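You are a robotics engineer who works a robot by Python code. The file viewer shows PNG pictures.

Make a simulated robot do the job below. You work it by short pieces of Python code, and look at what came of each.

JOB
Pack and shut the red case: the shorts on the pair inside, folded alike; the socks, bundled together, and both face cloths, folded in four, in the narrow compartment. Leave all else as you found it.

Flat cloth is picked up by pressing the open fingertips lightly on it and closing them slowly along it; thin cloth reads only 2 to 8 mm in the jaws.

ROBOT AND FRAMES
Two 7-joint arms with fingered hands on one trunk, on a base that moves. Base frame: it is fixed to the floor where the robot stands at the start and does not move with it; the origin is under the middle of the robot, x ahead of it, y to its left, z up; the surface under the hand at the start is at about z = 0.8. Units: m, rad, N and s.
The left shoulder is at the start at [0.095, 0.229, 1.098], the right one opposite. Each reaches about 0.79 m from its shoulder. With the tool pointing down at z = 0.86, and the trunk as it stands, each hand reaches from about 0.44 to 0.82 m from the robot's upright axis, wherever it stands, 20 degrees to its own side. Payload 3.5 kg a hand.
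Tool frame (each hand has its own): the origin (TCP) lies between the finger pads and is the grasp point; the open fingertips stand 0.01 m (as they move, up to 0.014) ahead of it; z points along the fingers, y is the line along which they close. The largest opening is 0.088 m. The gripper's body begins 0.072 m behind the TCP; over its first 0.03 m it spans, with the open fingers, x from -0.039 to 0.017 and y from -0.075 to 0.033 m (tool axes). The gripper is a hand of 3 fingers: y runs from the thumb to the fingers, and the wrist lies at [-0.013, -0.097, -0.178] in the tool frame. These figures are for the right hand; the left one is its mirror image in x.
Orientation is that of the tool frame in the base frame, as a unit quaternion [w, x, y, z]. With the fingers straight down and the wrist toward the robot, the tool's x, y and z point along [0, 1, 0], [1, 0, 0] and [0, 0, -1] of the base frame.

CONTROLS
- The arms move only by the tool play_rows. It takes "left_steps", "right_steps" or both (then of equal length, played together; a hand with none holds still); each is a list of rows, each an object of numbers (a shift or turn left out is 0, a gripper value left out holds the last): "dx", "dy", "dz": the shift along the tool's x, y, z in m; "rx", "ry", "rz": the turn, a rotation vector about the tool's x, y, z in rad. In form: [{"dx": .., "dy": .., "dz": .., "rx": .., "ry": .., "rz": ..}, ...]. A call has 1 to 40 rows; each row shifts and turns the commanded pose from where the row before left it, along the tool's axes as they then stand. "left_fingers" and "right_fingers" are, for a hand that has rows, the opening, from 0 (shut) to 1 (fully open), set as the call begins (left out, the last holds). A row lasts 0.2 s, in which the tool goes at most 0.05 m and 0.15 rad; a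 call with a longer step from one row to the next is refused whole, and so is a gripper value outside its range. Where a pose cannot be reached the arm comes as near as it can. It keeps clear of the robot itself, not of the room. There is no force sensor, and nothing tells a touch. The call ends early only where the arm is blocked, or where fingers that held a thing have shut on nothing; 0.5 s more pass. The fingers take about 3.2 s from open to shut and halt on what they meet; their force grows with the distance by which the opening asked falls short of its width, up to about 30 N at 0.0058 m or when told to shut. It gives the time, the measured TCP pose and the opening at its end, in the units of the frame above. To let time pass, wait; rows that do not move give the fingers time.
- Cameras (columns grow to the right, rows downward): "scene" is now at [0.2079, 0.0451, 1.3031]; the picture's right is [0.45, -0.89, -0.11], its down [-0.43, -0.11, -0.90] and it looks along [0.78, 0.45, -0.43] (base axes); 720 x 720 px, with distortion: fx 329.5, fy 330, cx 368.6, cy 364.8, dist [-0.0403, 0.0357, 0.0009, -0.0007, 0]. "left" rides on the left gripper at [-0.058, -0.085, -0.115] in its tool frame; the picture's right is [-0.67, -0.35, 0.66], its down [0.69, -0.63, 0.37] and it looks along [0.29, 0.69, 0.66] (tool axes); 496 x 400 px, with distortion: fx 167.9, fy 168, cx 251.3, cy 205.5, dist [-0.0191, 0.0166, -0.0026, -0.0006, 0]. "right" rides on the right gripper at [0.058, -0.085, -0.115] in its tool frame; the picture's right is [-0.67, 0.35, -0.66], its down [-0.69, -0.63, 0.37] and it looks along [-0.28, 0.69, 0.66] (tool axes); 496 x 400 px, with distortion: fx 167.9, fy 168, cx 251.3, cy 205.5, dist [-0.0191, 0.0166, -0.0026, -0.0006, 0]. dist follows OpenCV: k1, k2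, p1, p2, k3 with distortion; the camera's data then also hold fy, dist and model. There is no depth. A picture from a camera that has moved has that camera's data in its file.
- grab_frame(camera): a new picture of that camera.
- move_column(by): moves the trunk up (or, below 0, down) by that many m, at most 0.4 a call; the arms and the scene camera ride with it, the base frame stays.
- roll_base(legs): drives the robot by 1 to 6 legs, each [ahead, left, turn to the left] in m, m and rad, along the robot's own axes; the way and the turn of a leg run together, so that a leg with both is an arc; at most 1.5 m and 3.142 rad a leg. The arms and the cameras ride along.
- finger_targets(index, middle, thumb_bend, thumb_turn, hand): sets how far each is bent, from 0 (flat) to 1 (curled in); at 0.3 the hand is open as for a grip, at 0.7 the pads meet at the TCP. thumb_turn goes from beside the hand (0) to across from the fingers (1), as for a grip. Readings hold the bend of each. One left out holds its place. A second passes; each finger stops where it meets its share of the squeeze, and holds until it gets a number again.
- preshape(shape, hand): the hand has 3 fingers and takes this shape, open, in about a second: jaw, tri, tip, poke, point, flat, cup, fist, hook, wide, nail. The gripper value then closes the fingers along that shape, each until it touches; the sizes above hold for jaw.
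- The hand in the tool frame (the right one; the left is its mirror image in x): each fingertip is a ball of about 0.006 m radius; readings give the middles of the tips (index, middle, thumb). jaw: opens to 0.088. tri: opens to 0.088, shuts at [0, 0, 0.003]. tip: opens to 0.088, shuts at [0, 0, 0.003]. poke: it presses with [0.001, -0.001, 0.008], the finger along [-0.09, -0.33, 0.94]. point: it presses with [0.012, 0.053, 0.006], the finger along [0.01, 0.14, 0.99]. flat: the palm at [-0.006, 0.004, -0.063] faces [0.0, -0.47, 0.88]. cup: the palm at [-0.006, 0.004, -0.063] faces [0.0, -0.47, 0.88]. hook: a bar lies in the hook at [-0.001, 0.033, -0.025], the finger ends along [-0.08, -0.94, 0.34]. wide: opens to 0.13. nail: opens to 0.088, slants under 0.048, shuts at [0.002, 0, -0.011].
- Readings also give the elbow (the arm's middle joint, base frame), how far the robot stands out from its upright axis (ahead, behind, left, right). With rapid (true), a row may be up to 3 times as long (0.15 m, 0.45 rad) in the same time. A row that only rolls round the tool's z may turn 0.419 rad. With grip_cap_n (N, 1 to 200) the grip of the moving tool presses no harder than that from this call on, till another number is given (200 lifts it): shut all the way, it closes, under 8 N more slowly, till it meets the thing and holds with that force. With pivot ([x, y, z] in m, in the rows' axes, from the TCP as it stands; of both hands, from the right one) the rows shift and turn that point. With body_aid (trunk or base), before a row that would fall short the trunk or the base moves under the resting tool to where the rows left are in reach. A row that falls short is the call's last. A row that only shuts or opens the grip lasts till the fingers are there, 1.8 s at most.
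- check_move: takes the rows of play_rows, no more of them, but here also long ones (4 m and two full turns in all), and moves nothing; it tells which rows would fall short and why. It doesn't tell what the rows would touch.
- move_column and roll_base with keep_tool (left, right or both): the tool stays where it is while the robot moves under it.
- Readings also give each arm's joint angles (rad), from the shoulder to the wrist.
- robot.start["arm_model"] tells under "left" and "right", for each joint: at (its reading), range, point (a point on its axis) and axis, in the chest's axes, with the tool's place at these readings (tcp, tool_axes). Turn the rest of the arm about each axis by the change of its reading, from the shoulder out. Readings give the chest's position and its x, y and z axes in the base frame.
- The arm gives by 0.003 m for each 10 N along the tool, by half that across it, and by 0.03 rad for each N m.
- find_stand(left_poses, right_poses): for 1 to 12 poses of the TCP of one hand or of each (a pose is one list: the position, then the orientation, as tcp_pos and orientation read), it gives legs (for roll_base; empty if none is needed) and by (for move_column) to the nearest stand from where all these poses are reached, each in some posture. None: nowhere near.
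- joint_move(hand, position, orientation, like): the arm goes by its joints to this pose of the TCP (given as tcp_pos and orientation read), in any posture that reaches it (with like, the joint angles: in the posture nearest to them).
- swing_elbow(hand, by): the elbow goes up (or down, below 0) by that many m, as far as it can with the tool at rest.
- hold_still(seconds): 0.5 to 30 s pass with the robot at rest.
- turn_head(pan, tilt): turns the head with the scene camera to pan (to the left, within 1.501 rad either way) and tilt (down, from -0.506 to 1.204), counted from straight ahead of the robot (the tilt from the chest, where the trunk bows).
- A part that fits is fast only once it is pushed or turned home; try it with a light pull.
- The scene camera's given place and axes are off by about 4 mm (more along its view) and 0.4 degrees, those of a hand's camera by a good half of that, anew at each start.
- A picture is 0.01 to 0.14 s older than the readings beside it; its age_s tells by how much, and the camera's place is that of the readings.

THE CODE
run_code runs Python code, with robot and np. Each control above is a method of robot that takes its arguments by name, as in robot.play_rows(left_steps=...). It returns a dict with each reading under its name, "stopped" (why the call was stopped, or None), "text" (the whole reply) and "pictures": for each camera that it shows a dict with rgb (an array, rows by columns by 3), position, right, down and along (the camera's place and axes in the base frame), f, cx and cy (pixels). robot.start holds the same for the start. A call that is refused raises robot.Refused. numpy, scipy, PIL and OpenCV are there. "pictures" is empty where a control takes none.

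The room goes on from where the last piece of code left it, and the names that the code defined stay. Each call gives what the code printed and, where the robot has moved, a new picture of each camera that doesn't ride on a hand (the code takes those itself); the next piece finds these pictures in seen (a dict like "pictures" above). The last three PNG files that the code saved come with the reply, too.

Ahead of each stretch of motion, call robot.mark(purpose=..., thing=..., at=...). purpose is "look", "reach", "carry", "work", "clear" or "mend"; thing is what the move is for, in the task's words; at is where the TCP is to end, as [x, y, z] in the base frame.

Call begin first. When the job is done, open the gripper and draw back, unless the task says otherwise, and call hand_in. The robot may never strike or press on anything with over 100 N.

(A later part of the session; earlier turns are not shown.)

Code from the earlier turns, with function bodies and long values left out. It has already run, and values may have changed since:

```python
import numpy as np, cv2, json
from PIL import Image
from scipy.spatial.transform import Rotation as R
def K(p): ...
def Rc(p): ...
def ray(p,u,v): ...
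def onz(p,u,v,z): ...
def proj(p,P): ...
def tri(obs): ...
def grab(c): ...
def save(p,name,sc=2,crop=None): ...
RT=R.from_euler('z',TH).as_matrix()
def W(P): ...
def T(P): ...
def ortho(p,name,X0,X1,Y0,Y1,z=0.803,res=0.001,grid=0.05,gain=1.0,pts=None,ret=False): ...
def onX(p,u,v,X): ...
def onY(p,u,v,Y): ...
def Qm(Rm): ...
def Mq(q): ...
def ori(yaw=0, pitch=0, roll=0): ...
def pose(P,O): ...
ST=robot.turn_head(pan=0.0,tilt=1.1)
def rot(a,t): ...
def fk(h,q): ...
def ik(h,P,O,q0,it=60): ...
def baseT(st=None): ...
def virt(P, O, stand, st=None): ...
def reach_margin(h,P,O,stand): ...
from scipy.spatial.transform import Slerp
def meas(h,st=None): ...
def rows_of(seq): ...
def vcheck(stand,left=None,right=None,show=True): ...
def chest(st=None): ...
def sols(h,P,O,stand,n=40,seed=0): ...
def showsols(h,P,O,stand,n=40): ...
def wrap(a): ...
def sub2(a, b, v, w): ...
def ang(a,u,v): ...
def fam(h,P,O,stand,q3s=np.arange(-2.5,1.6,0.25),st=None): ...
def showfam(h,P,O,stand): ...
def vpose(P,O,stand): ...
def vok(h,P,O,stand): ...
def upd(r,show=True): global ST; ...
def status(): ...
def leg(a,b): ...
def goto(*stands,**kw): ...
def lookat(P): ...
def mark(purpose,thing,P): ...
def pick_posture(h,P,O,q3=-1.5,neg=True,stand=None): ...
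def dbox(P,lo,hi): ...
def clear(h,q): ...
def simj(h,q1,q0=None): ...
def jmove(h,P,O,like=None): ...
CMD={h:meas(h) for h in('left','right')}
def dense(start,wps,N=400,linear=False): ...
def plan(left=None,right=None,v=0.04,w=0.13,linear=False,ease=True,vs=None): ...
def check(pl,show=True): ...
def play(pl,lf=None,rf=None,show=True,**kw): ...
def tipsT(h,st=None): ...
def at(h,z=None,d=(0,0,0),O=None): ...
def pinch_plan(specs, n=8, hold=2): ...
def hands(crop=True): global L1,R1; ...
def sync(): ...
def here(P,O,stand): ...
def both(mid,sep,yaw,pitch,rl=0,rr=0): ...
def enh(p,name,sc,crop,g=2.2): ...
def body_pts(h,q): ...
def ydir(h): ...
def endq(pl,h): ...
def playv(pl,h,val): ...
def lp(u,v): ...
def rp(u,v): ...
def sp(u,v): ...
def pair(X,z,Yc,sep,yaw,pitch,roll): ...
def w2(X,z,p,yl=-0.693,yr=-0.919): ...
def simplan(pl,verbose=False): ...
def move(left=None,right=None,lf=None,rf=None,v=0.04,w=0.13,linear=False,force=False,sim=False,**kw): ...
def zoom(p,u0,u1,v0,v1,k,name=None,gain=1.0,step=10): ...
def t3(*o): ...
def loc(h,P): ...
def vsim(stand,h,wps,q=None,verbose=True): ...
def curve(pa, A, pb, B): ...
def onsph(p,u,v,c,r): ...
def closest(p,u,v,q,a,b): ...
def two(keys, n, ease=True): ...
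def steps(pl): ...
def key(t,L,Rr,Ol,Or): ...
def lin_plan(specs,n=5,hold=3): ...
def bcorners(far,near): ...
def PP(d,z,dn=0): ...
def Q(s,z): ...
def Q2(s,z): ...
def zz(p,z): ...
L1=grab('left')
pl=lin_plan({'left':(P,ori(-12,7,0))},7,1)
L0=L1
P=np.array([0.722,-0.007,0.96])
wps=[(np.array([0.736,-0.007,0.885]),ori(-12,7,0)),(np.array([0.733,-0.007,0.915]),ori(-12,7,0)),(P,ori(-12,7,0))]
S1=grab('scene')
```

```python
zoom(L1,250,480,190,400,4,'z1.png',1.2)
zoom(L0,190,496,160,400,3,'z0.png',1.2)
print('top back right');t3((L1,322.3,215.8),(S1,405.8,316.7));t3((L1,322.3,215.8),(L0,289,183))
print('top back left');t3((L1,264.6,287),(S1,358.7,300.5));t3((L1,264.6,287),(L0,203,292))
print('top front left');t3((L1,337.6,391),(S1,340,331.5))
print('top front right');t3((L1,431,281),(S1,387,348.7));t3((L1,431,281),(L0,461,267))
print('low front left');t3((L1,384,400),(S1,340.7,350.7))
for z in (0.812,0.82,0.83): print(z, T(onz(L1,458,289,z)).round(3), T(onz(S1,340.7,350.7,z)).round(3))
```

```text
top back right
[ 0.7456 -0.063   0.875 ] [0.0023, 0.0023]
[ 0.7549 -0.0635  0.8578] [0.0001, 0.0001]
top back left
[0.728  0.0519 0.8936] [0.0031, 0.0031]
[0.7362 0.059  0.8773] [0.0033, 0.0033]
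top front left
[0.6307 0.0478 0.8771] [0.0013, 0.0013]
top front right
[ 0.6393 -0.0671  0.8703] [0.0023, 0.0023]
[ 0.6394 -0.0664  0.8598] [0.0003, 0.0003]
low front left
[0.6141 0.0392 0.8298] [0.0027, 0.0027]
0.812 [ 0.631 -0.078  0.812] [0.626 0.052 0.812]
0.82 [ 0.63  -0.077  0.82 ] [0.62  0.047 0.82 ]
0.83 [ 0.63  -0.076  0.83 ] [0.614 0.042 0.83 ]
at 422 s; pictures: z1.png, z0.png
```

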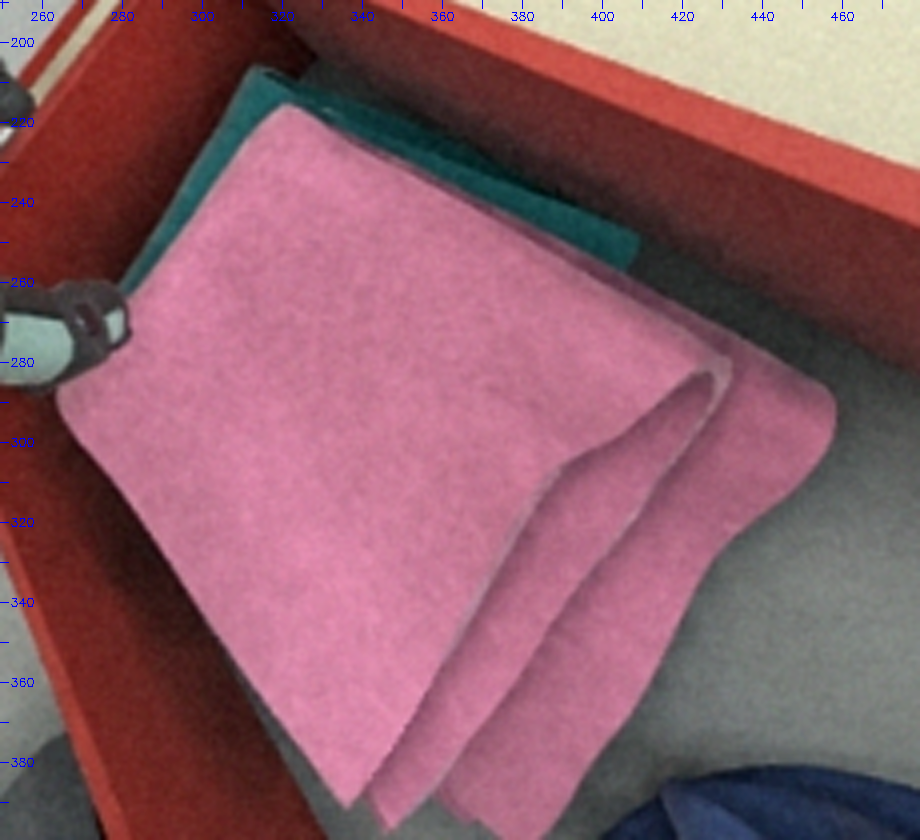

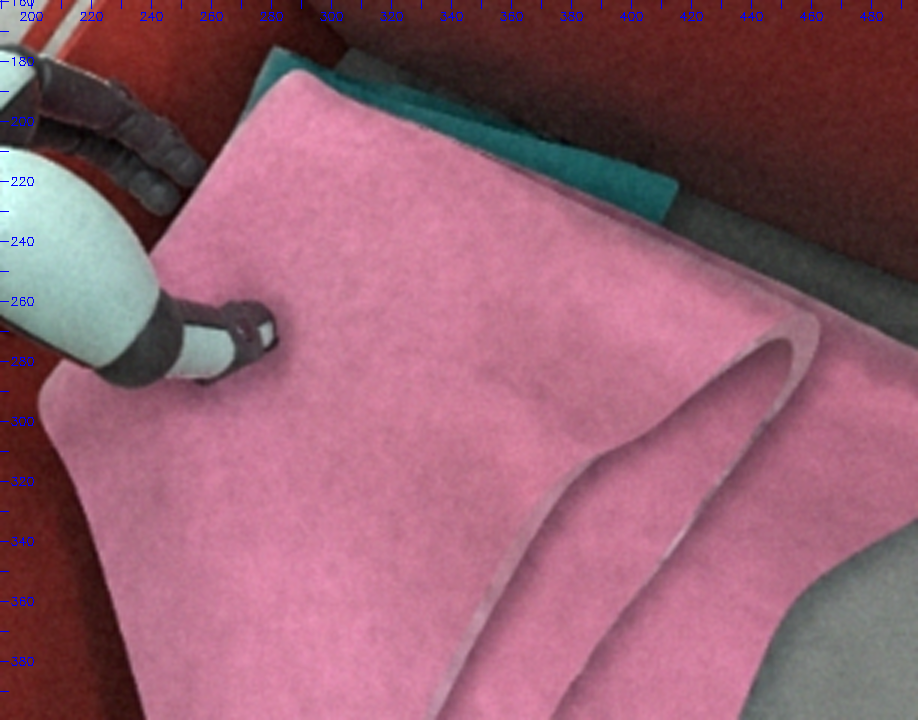

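```python
Ss=[grab('scene') for _ in range(6)]
Sm=dict(Ss[0]);Sm['rgb']=np.mean([s['rgb'].astype(float) for s in Ss],0).astype(np.uint8)
Ls=[grab('left') for _ in range(6)]
Lm=dict(Ls[0]);Lm['rgb']=np.mean([s['rgb'].astype(float) for s in Ls],0).astype(np.uint8)
Rs=[grab('right') for _ in range(6)]
Rm=dict(Rs[0]);Rm['rgb']=np.mean([s['rgb'].astype(float) for s in Rs],0).astype(np.uint8)
zoom(Sm,330,420,290,370,11,'z.png',1.6,5)
zoom(Lm,320,470,260,400,7,'z1.png',1.2)
zoom(Rm,200,300,60,170,9,'z0.png',1.5)
print(T(Lm['position']),T(Sm['position']),T(Rm['position']))
```

```text
[ 0.6142 -0.044   1.0638] [ 0.2111 -0.2862  1.4327] [ 0.401  -0.576   1.0418]
at 422 s; pictures: z.png, z1.png, z0.png
```

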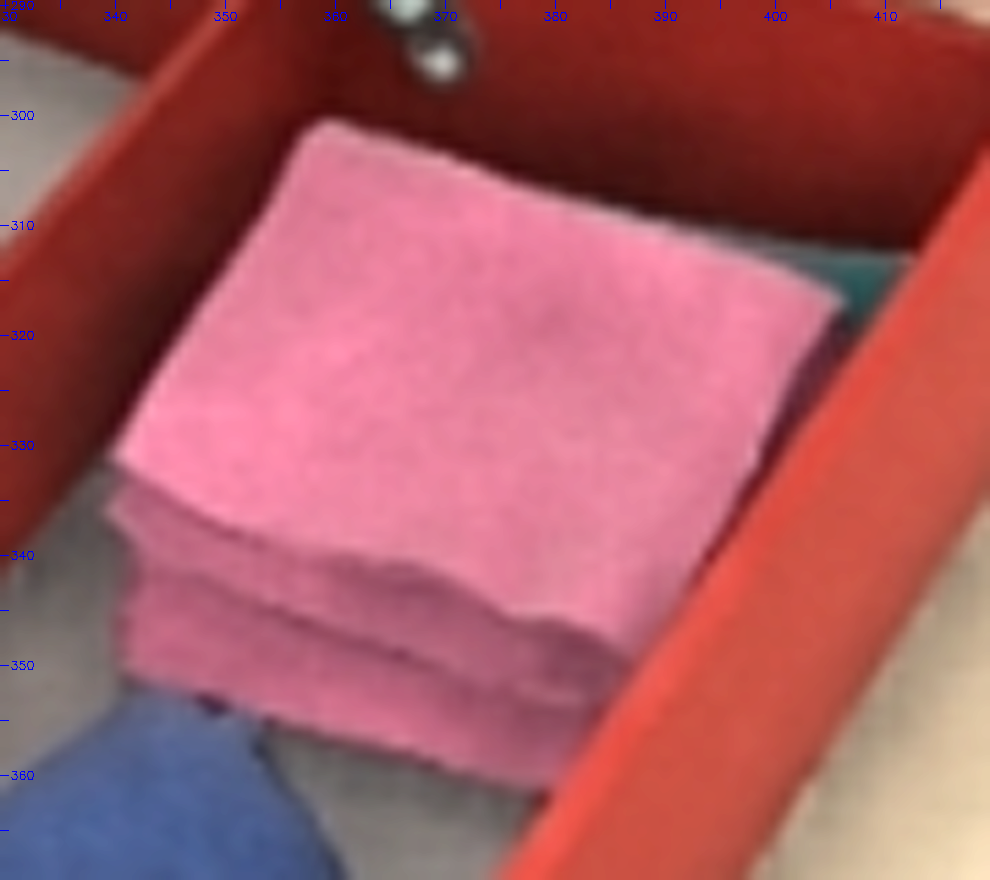

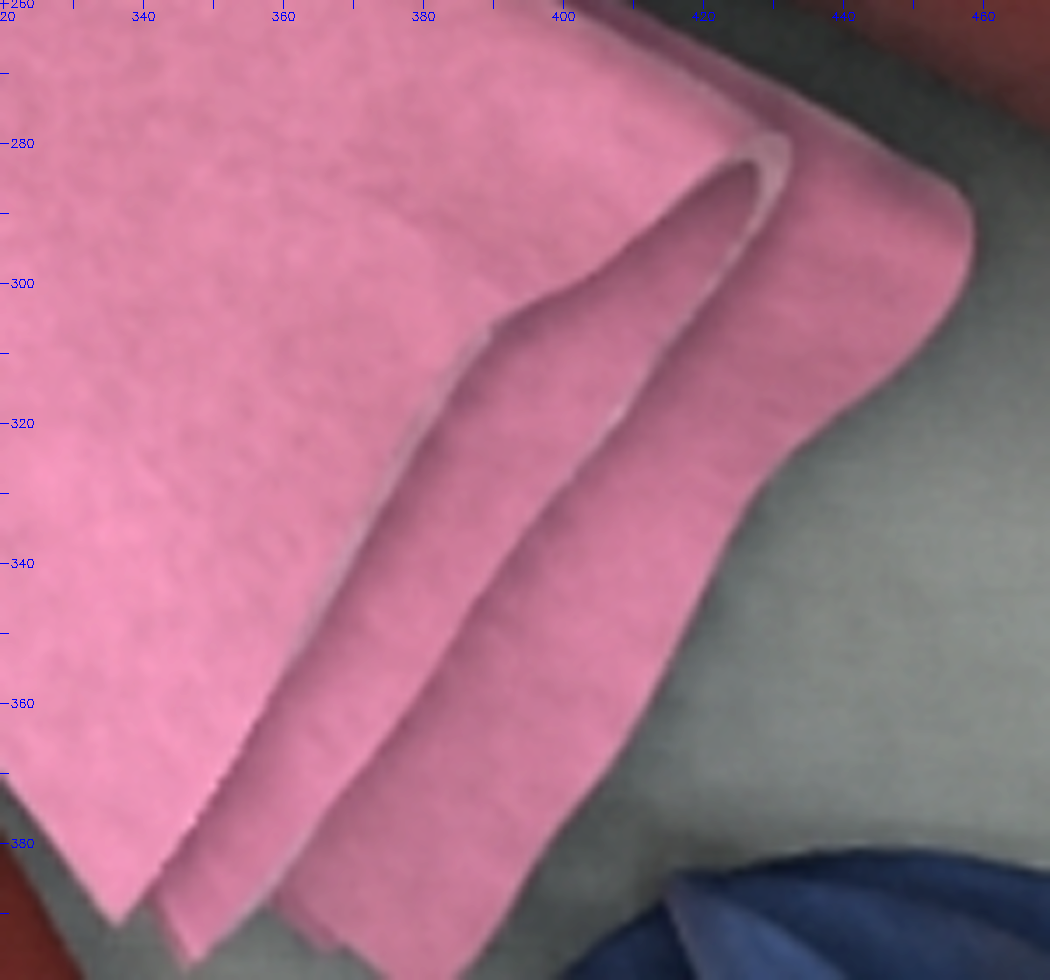

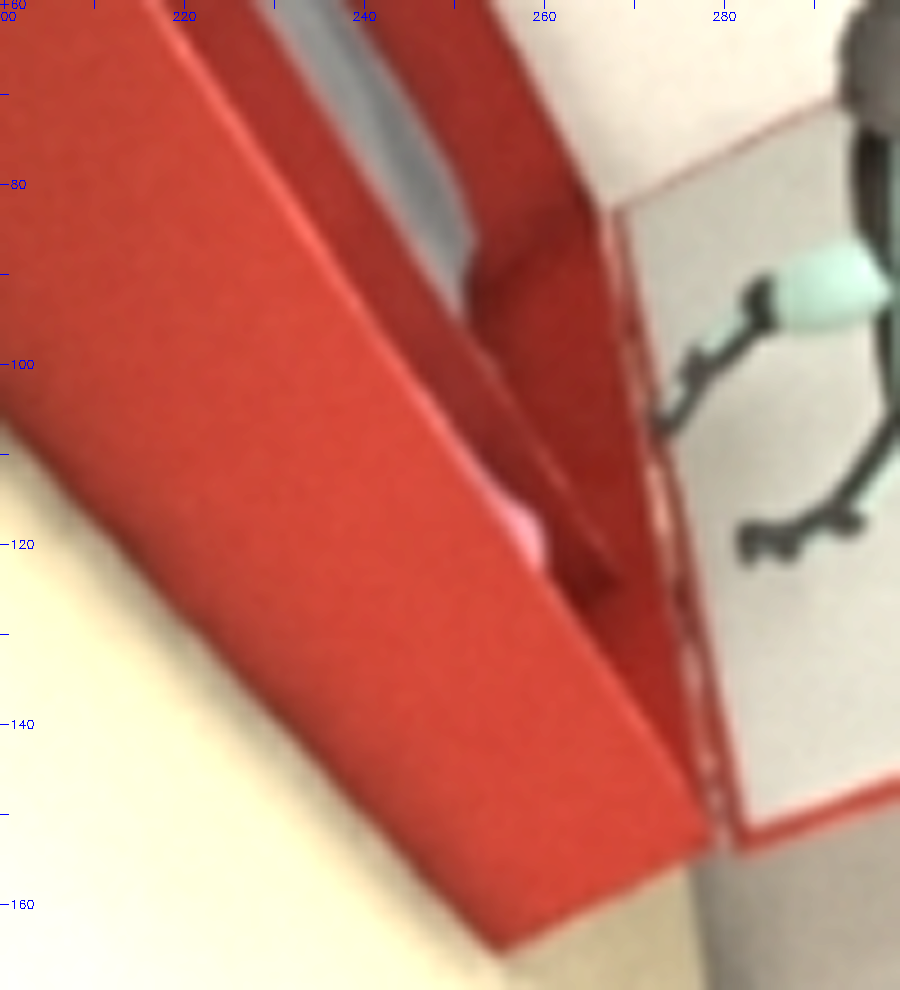

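```python
am=robot.start['arm_model']['left']
print([ (j['range']) for j in (am['joints'] if 'joints' in am else am)] if not isinstance(am,dict) or 'joints' in am else am)
a=zoom(Sm,295,360,60,105,10,None,1.3,5);b=zoom(Sm,440,505,85,130,10,None,1.3,5)
c=zoom(Sm,400,465,270,315,10,None,1.3,5);d=zoom(Sm,205,270,60,105,10,None,1.3,5)
Image.fromarray(np.vstack([np.hstack([a,b]),np.hstack([c,d])])).save('z.png')
a=zoom(Rm,325,410,35,125,8,None,1.0,5);b=zoom(Lm,260,345,130,220,8,None,1.2,5)
Image.fromarray(np.hstack([a,b])).save('z1.png')
zoom(Sm,140,440,220,450,4,'z0.png',1.5)
```

```text
{'at': [2.83302, 0.48433, 1.31144, 1.43326, 0.13422, 2.61956, 0.58608], 'range': [[-1.15192, 2.96706], [-0.40143, 2.56563], [-2.56563, 2.56563], [0.03491, 2.51327], [-2.86234, 2.86234], [-2.86234, 2.86234], [-3.00197, 3.00197]], 'point': [[0.0364, 0.172, 0.0008], [0.0423, 0.2279, 0.038], [0.069, 0.2186, 0.1238], [0.1226, 0.224, 0.3296], [0.1089, 0.3008, 0.3855], [0.0592, 0.4779, 0.4481], [0.1018, 0.4781, 0.4134]], 'axis': [[0.0011, -0.9551, -0.2964], [-0.9537, -0.0902, 0.287], [-0.2955, 0.1025, -0.9498], [-0.9073, -0.3413, 0.2455], [0.2557, -0.9115, -0.3223], [-0.6894, -0.7222, -0.0565], [-0.7749, -0.0022, 0.632]], 'slides': [False, False, False, False, False, False, False], 'tcp': [0.1957, 0.4657, 0.2985], 'tool_axes': [[-0.0012, 1.0, 0.002], [0.9711, 0.0007, 0.2385], [0.2385, 0.0022, -0.9711]]}
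at 422 s; pictures: z.png, z1.png, z0.png
```

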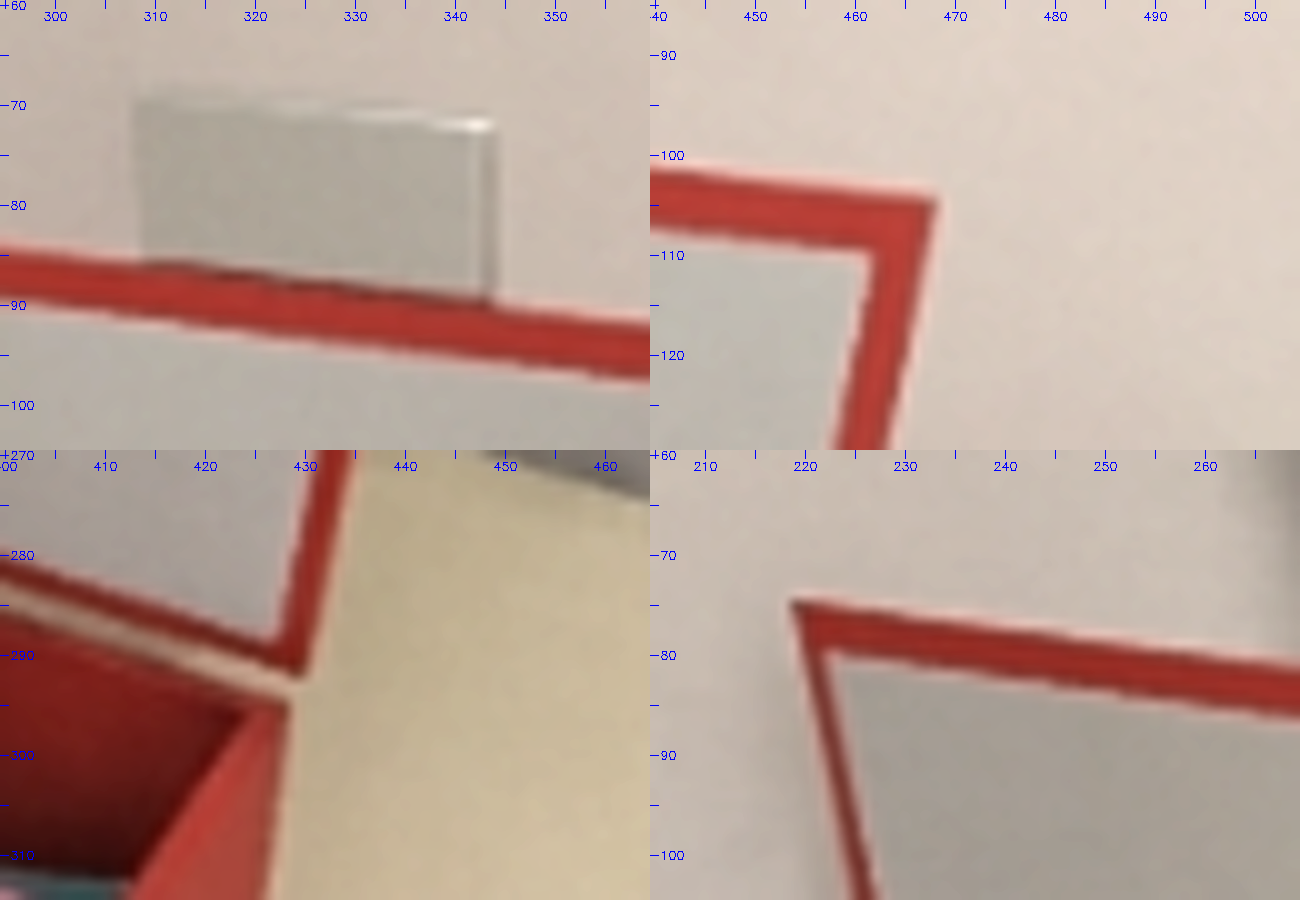

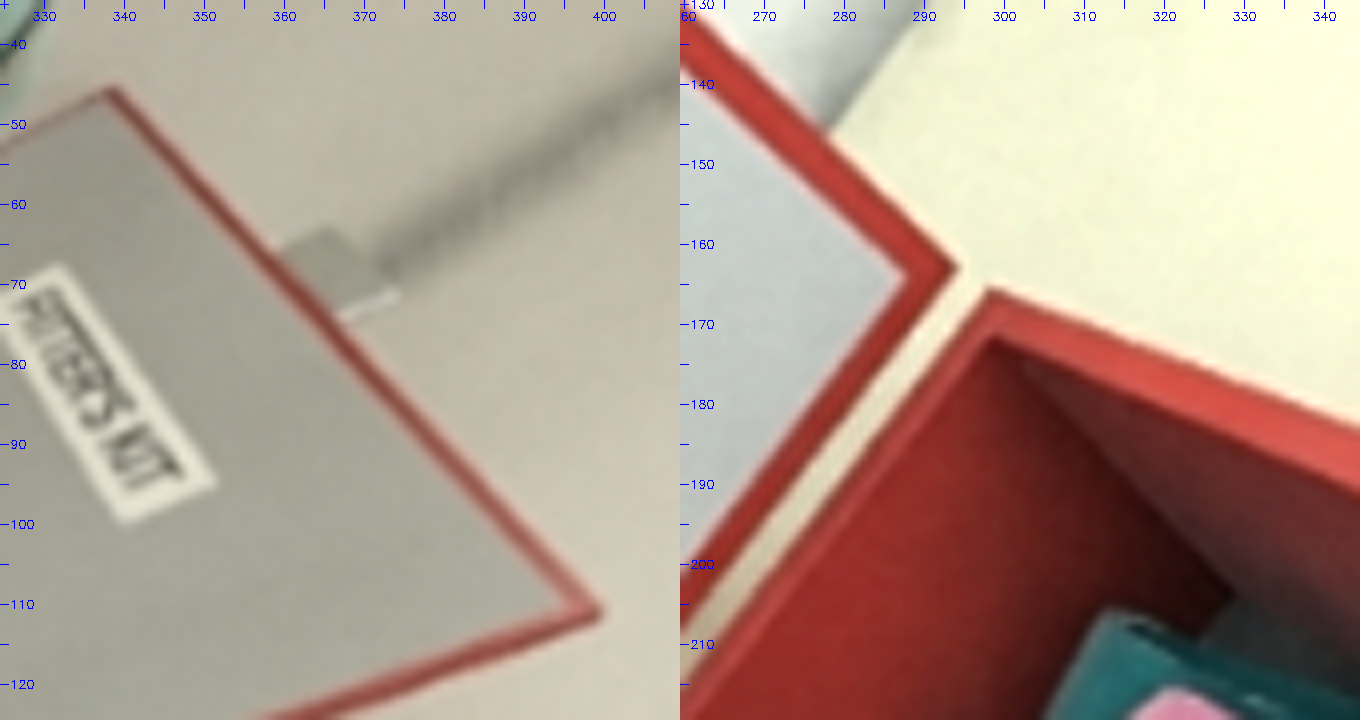

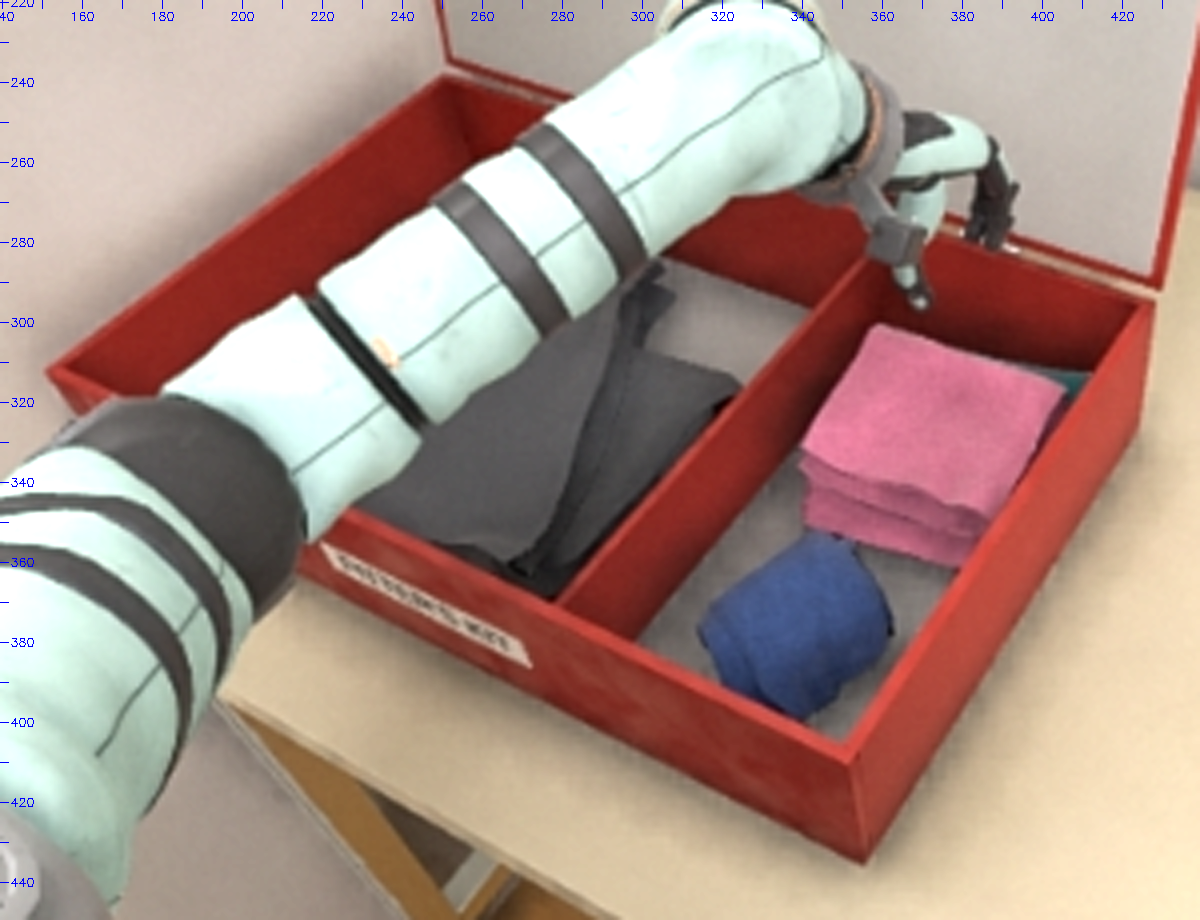

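```python
print('lid top right');t3((Sm,468,104.3),(Rm,399.8,111.2))
print('lid top left');t3((Sm,218.5,74.3),(Rm,338,45))
print('tab tip right');t3((Sm,343.8,71.5),(Rm,374.5,71))
print('tab tip left');t3((Sm,307.6,68.7),(Rm,365,62.7))
print('tab root right');t3((Sm,343.5,89.5),(Rm,366,74.5))
print('tab root left');t3((Sm,308.6,85.3),(Rm,358.7,66))
print('lid low right');t3((Sm,429.8,292.5),(Rm,281.6,154.3),(Lm,294.2,163))
print('case back right');t3((Sm,428.5,294.7),(Rm,278.7,152.7),(Lm,298,165.3))
print('case back left');t3((Sm,249.8,237.5),(Rm,265.7,82))
print('lid low left');t3((Sm,250.3,235),(Rm,267.5,82.3))
print('case front right');t3((Sm,351.5,409.5),(Rm,209.3,44.5))
print('case front left');print(T(onz(Sm,150.5,312,0.909)))
print('case front right z', T(onz(Sm,351.5,409.5,0.909)), T(onz(Sm,355.5,435.5,0.80)))
zoom(Rm,160,260,0,100,8,'z.png',1.0,5)
```

```text
lid top right
[ 0.8759 -0.0928  1.2659] [0.0006, 0.0006]
lid top left
[0.8717 0.4786 1.2635] [0.0008, 0.0008]
tab tip right
[0.8769 0.1499 1.2909] [0.0002, 0.0002]
tab tip left
[0.8779 0.2332 1.2893] [0.0003, 0.0003]
tab root right
[0.8721 0.151  1.2658] [0.0006, 0.0006]
tab root left
[0.8732 0.2317 1.2668] [0.0013, 0.0013]
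lid low right
[ 0.8091 -0.0974  0.9145] [0.0033, 0.0022, 0.0036]
case back right
[ 0.8007 -0.0964  0.9114] [0.0043, 0.0023, 0.0026]
case back left
[0.8027 0.476  0.9087] [0.0017, 0.0017]
lid low left
[0.808  0.4751 0.9154] [0.0004, 0.0004]
case front right
[ 0.4534 -0.0958  0.9146] [0.0038, 0.0038]
case front left
[0.448  0.4695 0.909 ]
case front right z [ 0.4519 -0.0944  0.909 ] [ 0.4529 -0.0943  0.8   ]
at 422 s; pictures: z.png
```

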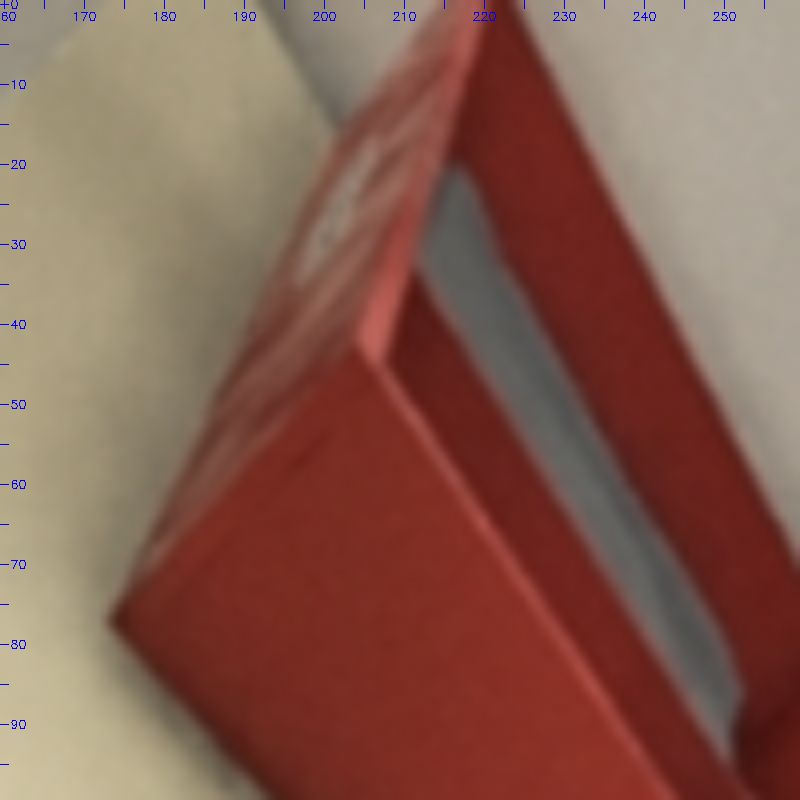

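```python
HG=np.array([0.807,0.0,0.912])
def lidpose(th,r,Y,al,be,off=0.0):
    t=np.radians(th);u=np.array([-np.cos(t),0,np.sin(t)]);n=np.array([np.sin(t),0,np.cos(t)])
    O=ori(0,90-th+al,0)@R.from_euler('y',be,degrees=True).as_matrix()
    return HG+u*r+n*off+[0,Y,0],O
def lidarc(a0,a1,b0,b1,Y=0.18,r=0.365,n=11):
    return [lidpose(th,r,Y,a0+(a1-a0)*s,b0+(b1-b0)*s) for s,th in zip(np.linspace(0,1,n),np.linspace(100.4,0,n))]
c,Rch=chest()
def run(wps,h='left',q=None,start=None,dz=0,verbose=False):
    q=np.array(ST[h+'_joint angles']) if q is None else q
    seq=[start or CMD[h]]+wps;out=[]
    for (a,oa),(b,ob) in zip(seq[:-1],seq[1:]):
        sl=Slerp([0,1],R.from_matrix([oa,ob]));n=max(2,int(np.linalg.norm(b-a)/0.025))
        for t in np.linspace(0,1,n+1)[1:]:
            q,e,pts=ik(h,Rch.T@(W(a+(b-a)*t-[0,0,dz])-c),Rch.T@RT@sl(t).as_matrix(),q)
        Pt=T(pts@Rch.T+c)+[0,0,dz]
        out.append((e,q.copy(),Pt[3],Pt[5]))
        if verbose: print(b.round(3),'e',round(e,4),q.round(2),'elb',Pt[3].round(2),'wr',Pt[5].round(2))
    return out
print('shoulder',T(fk('left',np.array(ST['left_joint angles']))[2][1]@Rch.T+c))
for a0,a1,b0,b1 in [(30,-30,0,0),(30,-30,25,25),(35,-35,35,25),(35,-35,35,0)]:
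    print(a0,a1,b0,b1)
    arc=lidarc(a0,a1,b0,b1,n=6)
    run([(np.array([0.70,0.08,1.2]),ori(10,20,10))]+arc,verbose=True)
```

```text
shoulder [ 0.1604 -0.087   1.2328]
30 -30 0 0
[0.7  0.08 1.2 ] e 0.0 [ 0.87  1.12 -0.22  1.75  1.18 -1.75  1.1 ] elb [0.34 0.15 1.18] wr [0.55 0.04 1.33]
[0.873 0.18  1.271] e 0.0468 [ 1.72  0.84 -0.25  0.03  1.21 -1.04 -0.28] elb [0.43 0.05 1.3 ] wr [0.68 0.16 1.39]
[0.746 0.18  1.272] e 0.0613 [ 1.73  0.99 -0.14  0.03  1.36 -1.24 -0.4 ] elb [0.4  0.07 1.35] wr [0.63 0.24 1.41]
[0.626 0.18  1.229] e 0.1577 [ 1.56  1.18  0.11  0.03  1.6  -1.51 -0.6 ] elb [0.37 0.12 1.33] wr [0.55 0.34 1.37]
[0.528 0.18  1.147] e 0.2163 [ 0.97  1.27  0.53  0.03  2.14 -1.78 -0.93] elb [0.31 0.18 1.24] wr [0.44 0.43 1.2 ]
[0.464 0.18  1.037] e 0.2069 [ 0.42  1.01  0.86  0.03  2.69 -2.01 -1.34] elb [0.25 0.17 1.11] wr [0.33 0.4  0.95]
[0.442 0.18  0.912] e 0.1328 [ 0.25  0.71  1.02  0.03  2.86 -2.1  -1.66] elb [0.22 0.12 1.02] wr [0.27 0.3  0.8 ]
30 -30 25 25
[0.7  0.08 1.2 ] e 0.0 [ 0.87  1.12 -0.22  1.75  1.18 -1.75  1.1 ] elb [0.34 0.15 1.18] wr [0.55 0.04 1.33]
[0.873 0.18  1.271] e 0.02 [ 1.67  0.78 -0.53  0.19  0.92 -0.91 -0.08] elb [0.44 0.01 1.32] wr [0.71 0.11 1.39]
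[0.746 0.18  1.272] e 0.0957 [ 1.79  0.86 -0.41  0.03  0.99 -0.99 -0.28] elb [0.43 0.02 1.36] wr [0.67 0.16 1.42]
[0.626 0.18  1.229] e 0.2076 [ 1.7   1.06 -0.11  0.03  1.16 -1.15 -0.58] elb [0.39 0.08 1.35] wr [0.6  0.27 1.41]
[0.528 0.18  1.147] e 0.2798 [ 1.    1.25  0.58  0.03  1.93 -1.42 -1.33] elb [0.32 0.17 1.24] wr [0.46 0.42 1.19]
[0.464 0.18  1.037] e 0.2572 [ 0.38  0.83  1.11  0.03  2.71 -1.82 -2.  ] elb [0.25 0.15 1.06] wr [0.33 0.34 0.87]
[0.442 0.18  0.912] e 0.166 [ 0.27  0.54  1.29  0.03  2.86 -1.99 -2.22] elb [0.22 0.09 0.99] wr [0.28 0.22 0.74]
35 -35 35 25
[0.7  0.08 1.2 ] e 0.0 [ 0.87  1.12 -0.22  1.75  1.18 -1.75  1.1 ] elb [0.34 0.15 1.18] wr [0.55 0.04 1.33]
[0.873 0.18  1.271] e 0.0033 [ 1.65  0.74 -0.6   0.19  0.68 -0.78  0.04] elb [ 0.45 -0.    1.31] wr [0.72 0.09 1.37]
[0.746 0.18  1.272] e 0.1101 [ 1.78  0.8  -0.44  0.03  0.77 -0.86 -0.18] elb [0.43 0.01 1.35] wr [0.68 0.14 1.41]
[0.626 0.18  1.229] e 0.2196 [ 1.72  1.01 -0.11  0.03  0.95 -1.03 -0.51] elb [0.4  0.07 1.35] wr [0.62 0.24 1.41]
[0.528 0.18  1.147] e 0.2893 [ 1.03  1.24  0.65  0.03  1.78 -1.35 -1.37] elb [0.32 0.17 1.24] wr [0.46 0.42 1.2 ]
[0.464 0.18  1.037] e 0.2659 [ 0.39  0.84  1.2   0.03  2.57 -1.77 -2.05] elb [0.25 0.15 1.06] wr [0.33 0.35 0.87]
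[0.442 0.18  0.912] e 0.1784 [ 0.26  0.56  1.28  0.03  2.78 -1.91 -2.25] elb [0.22 0.09 1.  ] wr [0.28 0.23 0.75]
35 -35 35 0
[0.7  0.08 1.2 ] e 0.0 [ 0.87  1.12 -0.22  1.75  1.18 -1.75  1.1 ] elb [0.34 0.15 1.18] wr [0.55 0.04 1.33]
[0.873 0.18  1.271] e 0.0033 [ 1.65  0.74 -0.6   0.19  0.68 -0.78  0.04] elb [ 0.45 -0.    1.31] wr [0.72 0.09 1.37]
[0.746 0.18  1.272] e 0.0001 [ 0.97  1.22 -0.29  1.46  0.94 -1.31  0.61] elb [0.34 0.16 1.22] wr [0.58 0.11 1.36]
[0.626 0.18  1.229] e 0.0 [ 0.11  1.46  0.29  1.97  0.96 -1.09  0.88] elb [0.19 0.21 1.21] wr [0.45 0.13 1.31]
[0.528 0.18  1.147] e 0.0 [-0.4   1.03  0.67  2.24  0.85 -0.81  0.64] elb [0.07 0.18 1.1 ] wr [0.34 0.15 1.21]
[0.464 0.18  1.037] e 0.0 [-0.7   0.8   0.53  2.16  0.74 -0.12  0.25] elb [-0.02  0.13  1.09] wr [0.27 0.17 1.08]
[0.442 0.18  0.912] e 0.0 [-0.64  0.86  0.12  1.74  0.46  0.6   0.11] elb [-0.    0.13  1.08] wr [0.24 0.19 0.93]
at 422 s; pictures: none, as the robot has not moved
```

```python
TAB=np.array([0.877,0.18,1.290])
def tabrel(O,y,z,tab=None): 
    tab=TAB if tab is None else tab
    # TCP such that the tab's tip lies at (0,y,z) in the tool frame
    return tab-O@np.array([0,y,z]),O
def thumbpose(th,rb,nb,Y,al,be,w=0.0437):
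    P,O=lidpose(th,rb,Y,al,be,nb)
    return P-O@np.array([0,-w/2-0.006,0.003]),O
def build(a0=45,b0=28,Y=0.18):
    O=lidpose(100.4,0,0,a0,b0)[1]
    app=[(np.array([0.70,0.04,1.12]),ori(-4,20,12)),(np.array([0.745,0.10,1.27]),ori(0,32,24)),tabrel(O,0.002,0.055)]
    ent=[tabrel(O,0.004,0.012),tabrel(O,0.02,-0.018)]
    keys=[(92,0.352,-0.016,a0-6,b0),(80,0.354,-0.010,28,b0-4),(65,0.357,-0.009,14,b0-9),(50,0.358,-0.009,1,b0-14),(35,0.359,-0.009,-11,b0-19),(20,0.361,-0.009,-22,4),(8,0.366,-0.009,-30,1),(2.5,0.371,-0.009,-33,0)]
    arc=[thumbpose(th,rb,nb,Y,al,be) for th,rb,nb,al,be in keys]
    return app,ent,arc
app,ent,arc=build()
P,O=ent[-1];tb=P+O@np.array([0,-0.028,0.003])-HG;t=np.radians(100.4);print('thumb r,n',tb@[-np.cos(t),0,np.sin(t)],tb@[np.sin(t),0,np.cos(t)],tb[1])
o=run(app+ent+arc,verbose=True)
pl=plan(app+ent+arc,None,v=0.05,w=0.15);print(len(pl['left']));check(pl)
```

```text
thumb r,n 0.337374127800844 -0.02021625660752826 0.1898589028185037
[0.7  0.04 1.12] e 0.0 [ 0.67  1.05 -0.22  1.83  1.05 -1.47  0.87] elb [0.32 0.15 1.13] wr [0.55 0.03 1.25]
[0.745 0.1   1.27 ] e 0.0001 [ 0.98  1.08 -0.24  1.62  0.9  -1.51  0.79] elb [0.36 0.14 1.19] wr [0.57 0.04 1.36]
[0.848 0.154 1.329] e 0.0002 [ 1.42  0.92 -0.41  0.84  0.72 -1.06  0.35] elb [0.42 0.07 1.27] wr [0.68 0.08 1.41]
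[0.868 0.174 1.296] e 0.0001 [ 1.45  0.87 -0.44  0.63  0.69 -0.86  0.23] elb [0.43 0.06 1.27] wr [0.7  0.1  1.38]
[0.87  0.188 1.266] e 0.0001 [ 1.39  0.88 -0.45  0.62  0.68 -0.79  0.22] elb [0.43 0.06 1.26] wr [0.7  0.12 1.34]
[0.824 0.179 1.283] e 0.0001 [ 1.18  1.02 -0.36  1.09  0.7  -1.03  0.46] elb [0.39 0.11 1.22] wr [0.65 0.11 1.36]
[0.756 0.179 1.278] e 0.0001 [ 0.91  1.2  -0.21  1.47  0.86 -1.14  0.62] elb [0.33 0.16 1.2 ] wr [0.58 0.12 1.35]
[0.668 0.179 1.251] e 0.0 [ 0.4   1.41  0.1   1.82  0.97 -1.08  0.79] elb [0.23 0.2  1.2 ] wr [0.48 0.13 1.32]
[0.589 0.179 1.201] e 0.0002 [-0.13  1.26  0.54  2.07  0.96 -0.95  0.75] elb [0.15 0.21 1.15] wr [0.4  0.15 1.27]
[0.526 0.18  1.132] e 0.0 [-0.43  0.99  0.67  2.2   0.94 -0.68  0.5 ] elb [0.06 0.17 1.1 ] wr [0.33 0.16 1.19]
[0.481 0.18  1.05 ] e 0.0002 [-0.66  0.88  0.54  2.13  0.94 -0.16  0.16] elb [-0.    0.14  1.1 ] wr [0.28 0.18 1.1 ]
[0.458 0.18  0.978] e 0.0 [-0.73  0.95  0.28  1.95  0.78  0.34  0.03] elb [-0.01  0.15  1.11] wr [0.26 0.19 1.01]
[0.45  0.18  0.944] e 0.0002 [-0.69  0.94  0.16  1.84  0.66  0.54  0.02] elb [-0.    0.15  1.1 ] wr [0.25 0.19 0.97]
26
['every row is in reach']
at 422 s; pictures: scene
```

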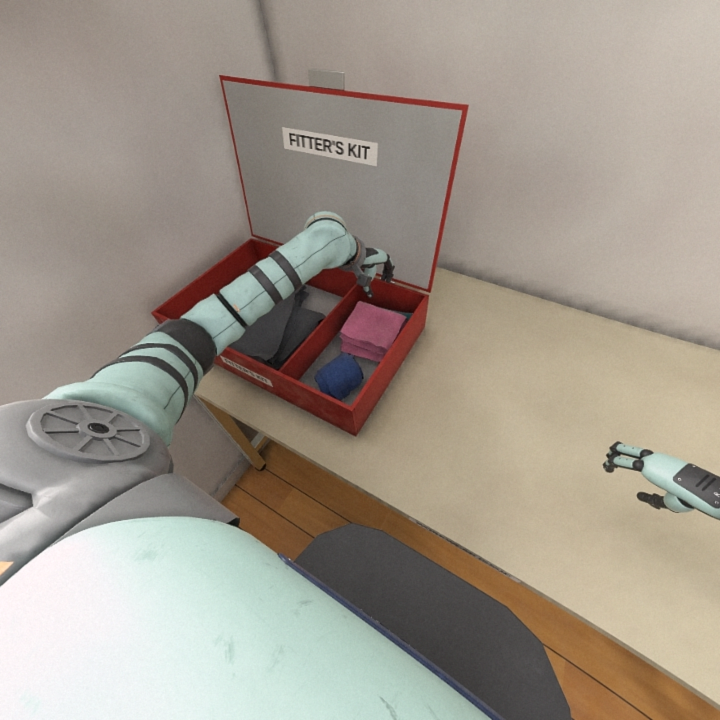

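```python
pl=plan(app,None,v=0.045,w=0.13)
print(simplan(pl,True),check(pl))
mark('reach','lid of the red case',ent[-1][0])
play(pl)
hands(False)
S1=grab('scene'); zoom(S1,140,440,220,450,4,'z.png',1.5)
zoom(S1,270,390,20,120,7,'z1.png',1.2)
```

```text
left rows 12 clear {'lid': 0.034, 'case': 0.083, 'wall': 0.191, 'tab': 0.237} err 0.0001 q4max 1.84 q [ 1.42  0.92 -0.41  0.84  0.72 -1.06  0.35]
['every row is in reach']
True True
left [0.8476 0.1553 1.3293] err mm [-0.2  1.1  0.5] rot 0.003 w 0.0437 elb [0.42 0.07 1.27] q [ 1.41  0.92 -0.39  0.87  0.72 -1.09  0.35]
at 425 s; pictures: scene, hands.png, z.png, z1.png
```

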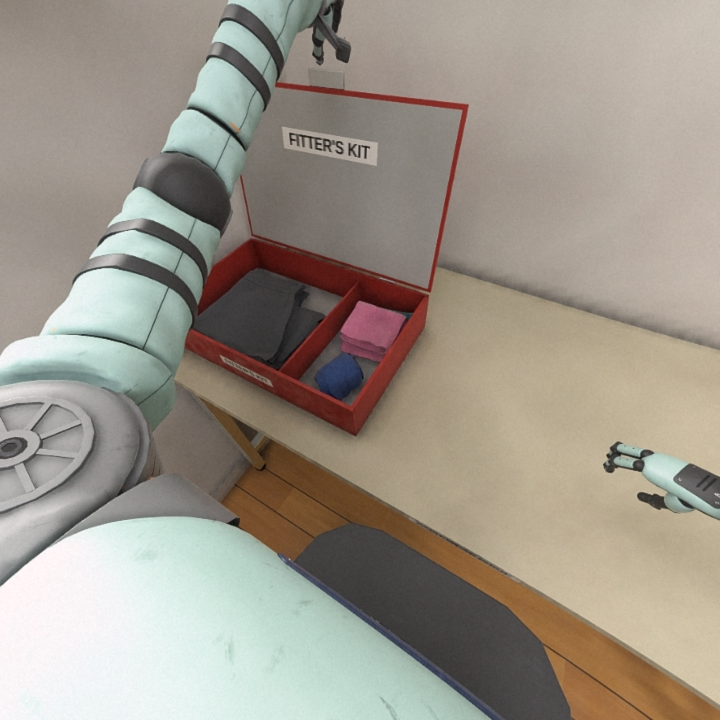

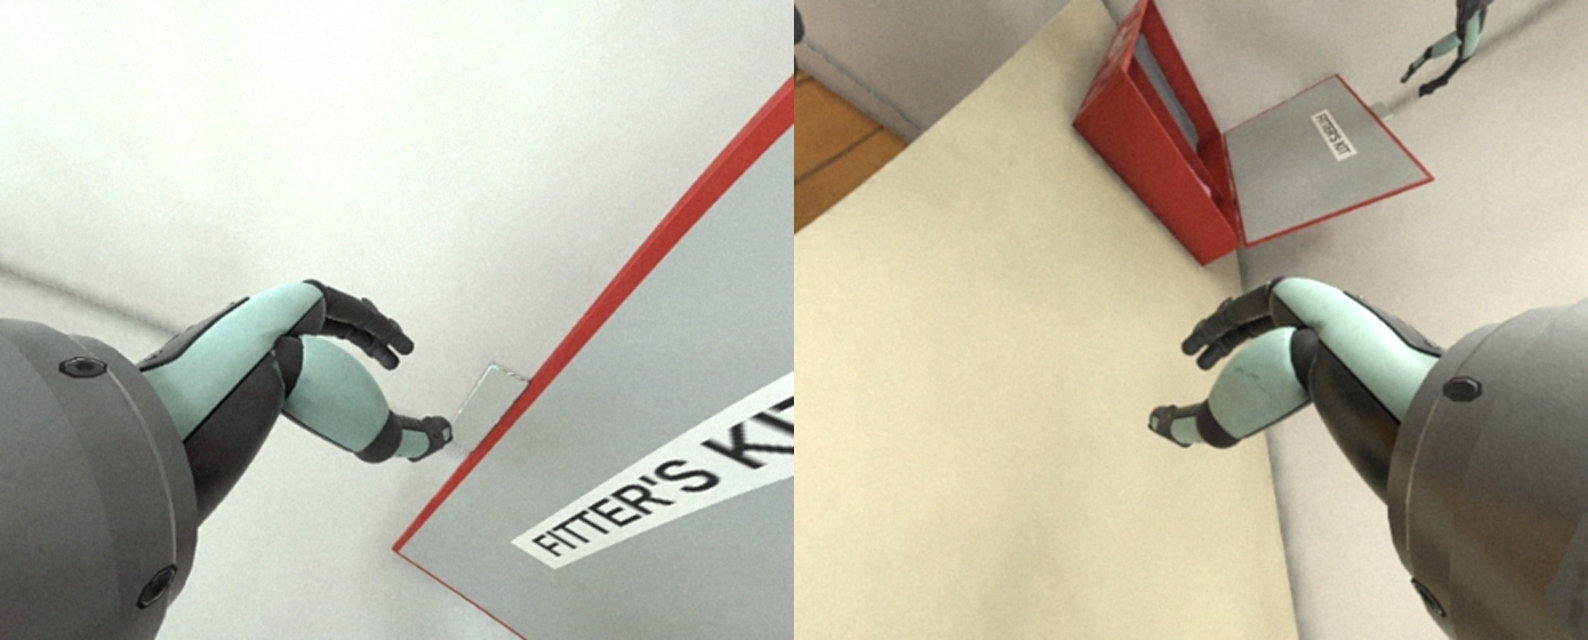

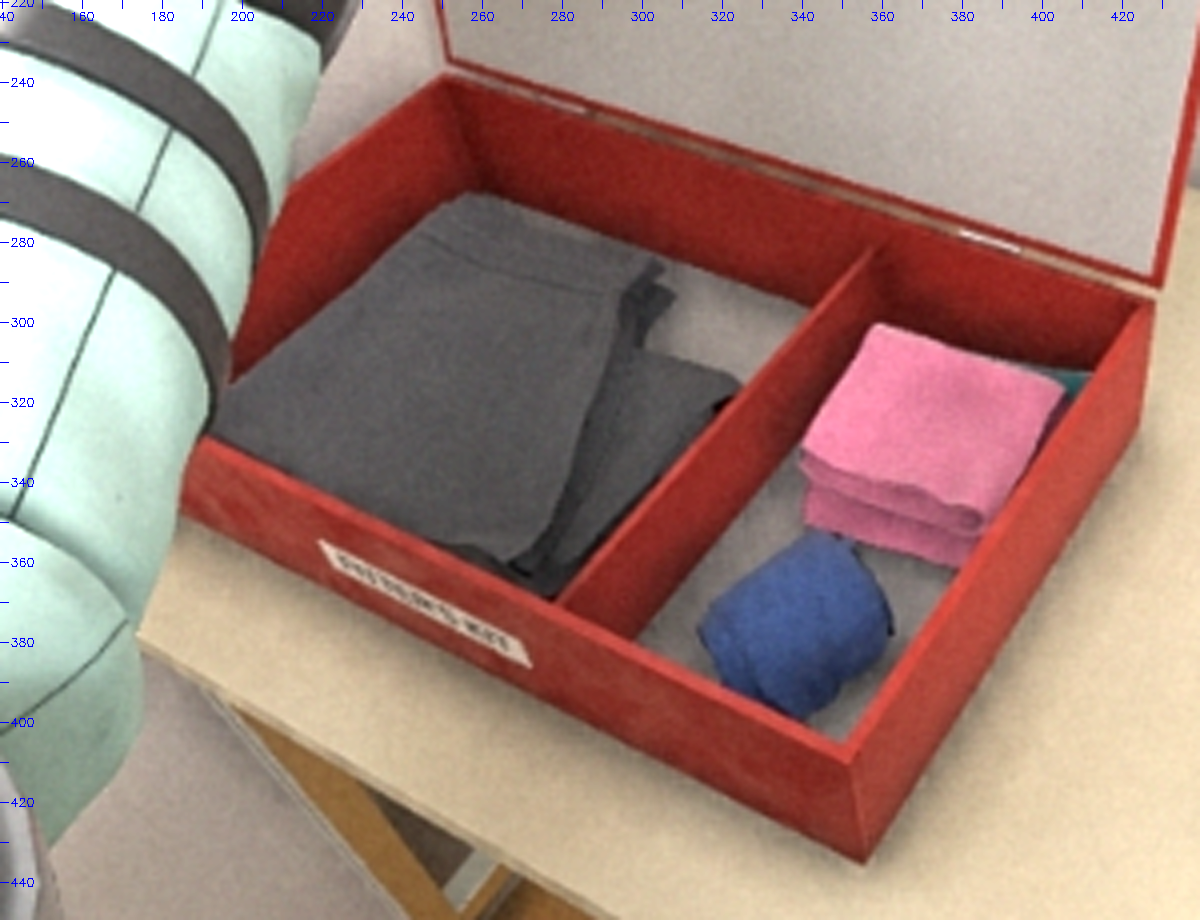

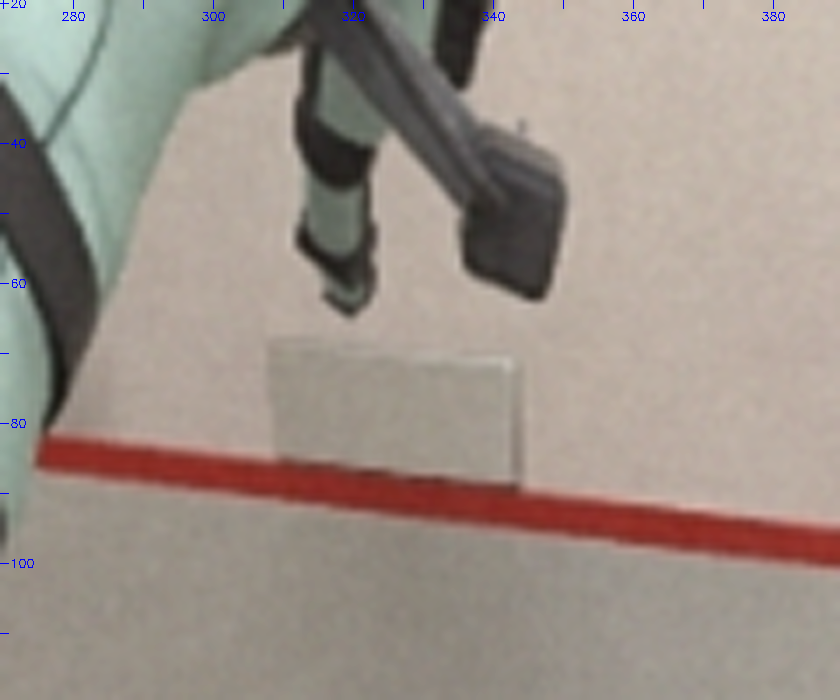

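```python
Ss=[grab('scene') for _ in range(6)]
Sn=dict(Ss[0]);Sn['rgb']=np.mean([s['rgb'].astype(float) for s in Ss],0).astype(np.uint8)
ortho(Sn,'o1.png',0.42,0.84,-0.12,0.50,0.835,0.0007,1.8)
ortho(robot.start['pictures']['scene'],'o0.png',0.42,0.84,-0.12,0.50,0.82,0.0007,1.8)
zoom(L1,270,350,210,300,9,'z.png',1.0,5)
import os;print(sorted([(round(os.path.getmtime(f)),f) for f in os.listdir('.') if f.endswith('.png')])[-40:])
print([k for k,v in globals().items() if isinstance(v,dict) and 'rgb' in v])
```

```text
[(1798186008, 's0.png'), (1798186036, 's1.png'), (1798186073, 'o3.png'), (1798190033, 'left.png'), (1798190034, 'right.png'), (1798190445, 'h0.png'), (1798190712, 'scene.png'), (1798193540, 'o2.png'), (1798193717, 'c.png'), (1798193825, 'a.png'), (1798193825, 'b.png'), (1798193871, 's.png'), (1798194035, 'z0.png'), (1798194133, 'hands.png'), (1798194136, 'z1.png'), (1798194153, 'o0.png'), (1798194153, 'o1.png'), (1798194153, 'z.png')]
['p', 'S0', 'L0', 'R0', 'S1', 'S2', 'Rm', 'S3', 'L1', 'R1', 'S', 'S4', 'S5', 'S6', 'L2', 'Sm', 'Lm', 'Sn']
at 425 s; pictures: o1.png, o0.png, z.png
```

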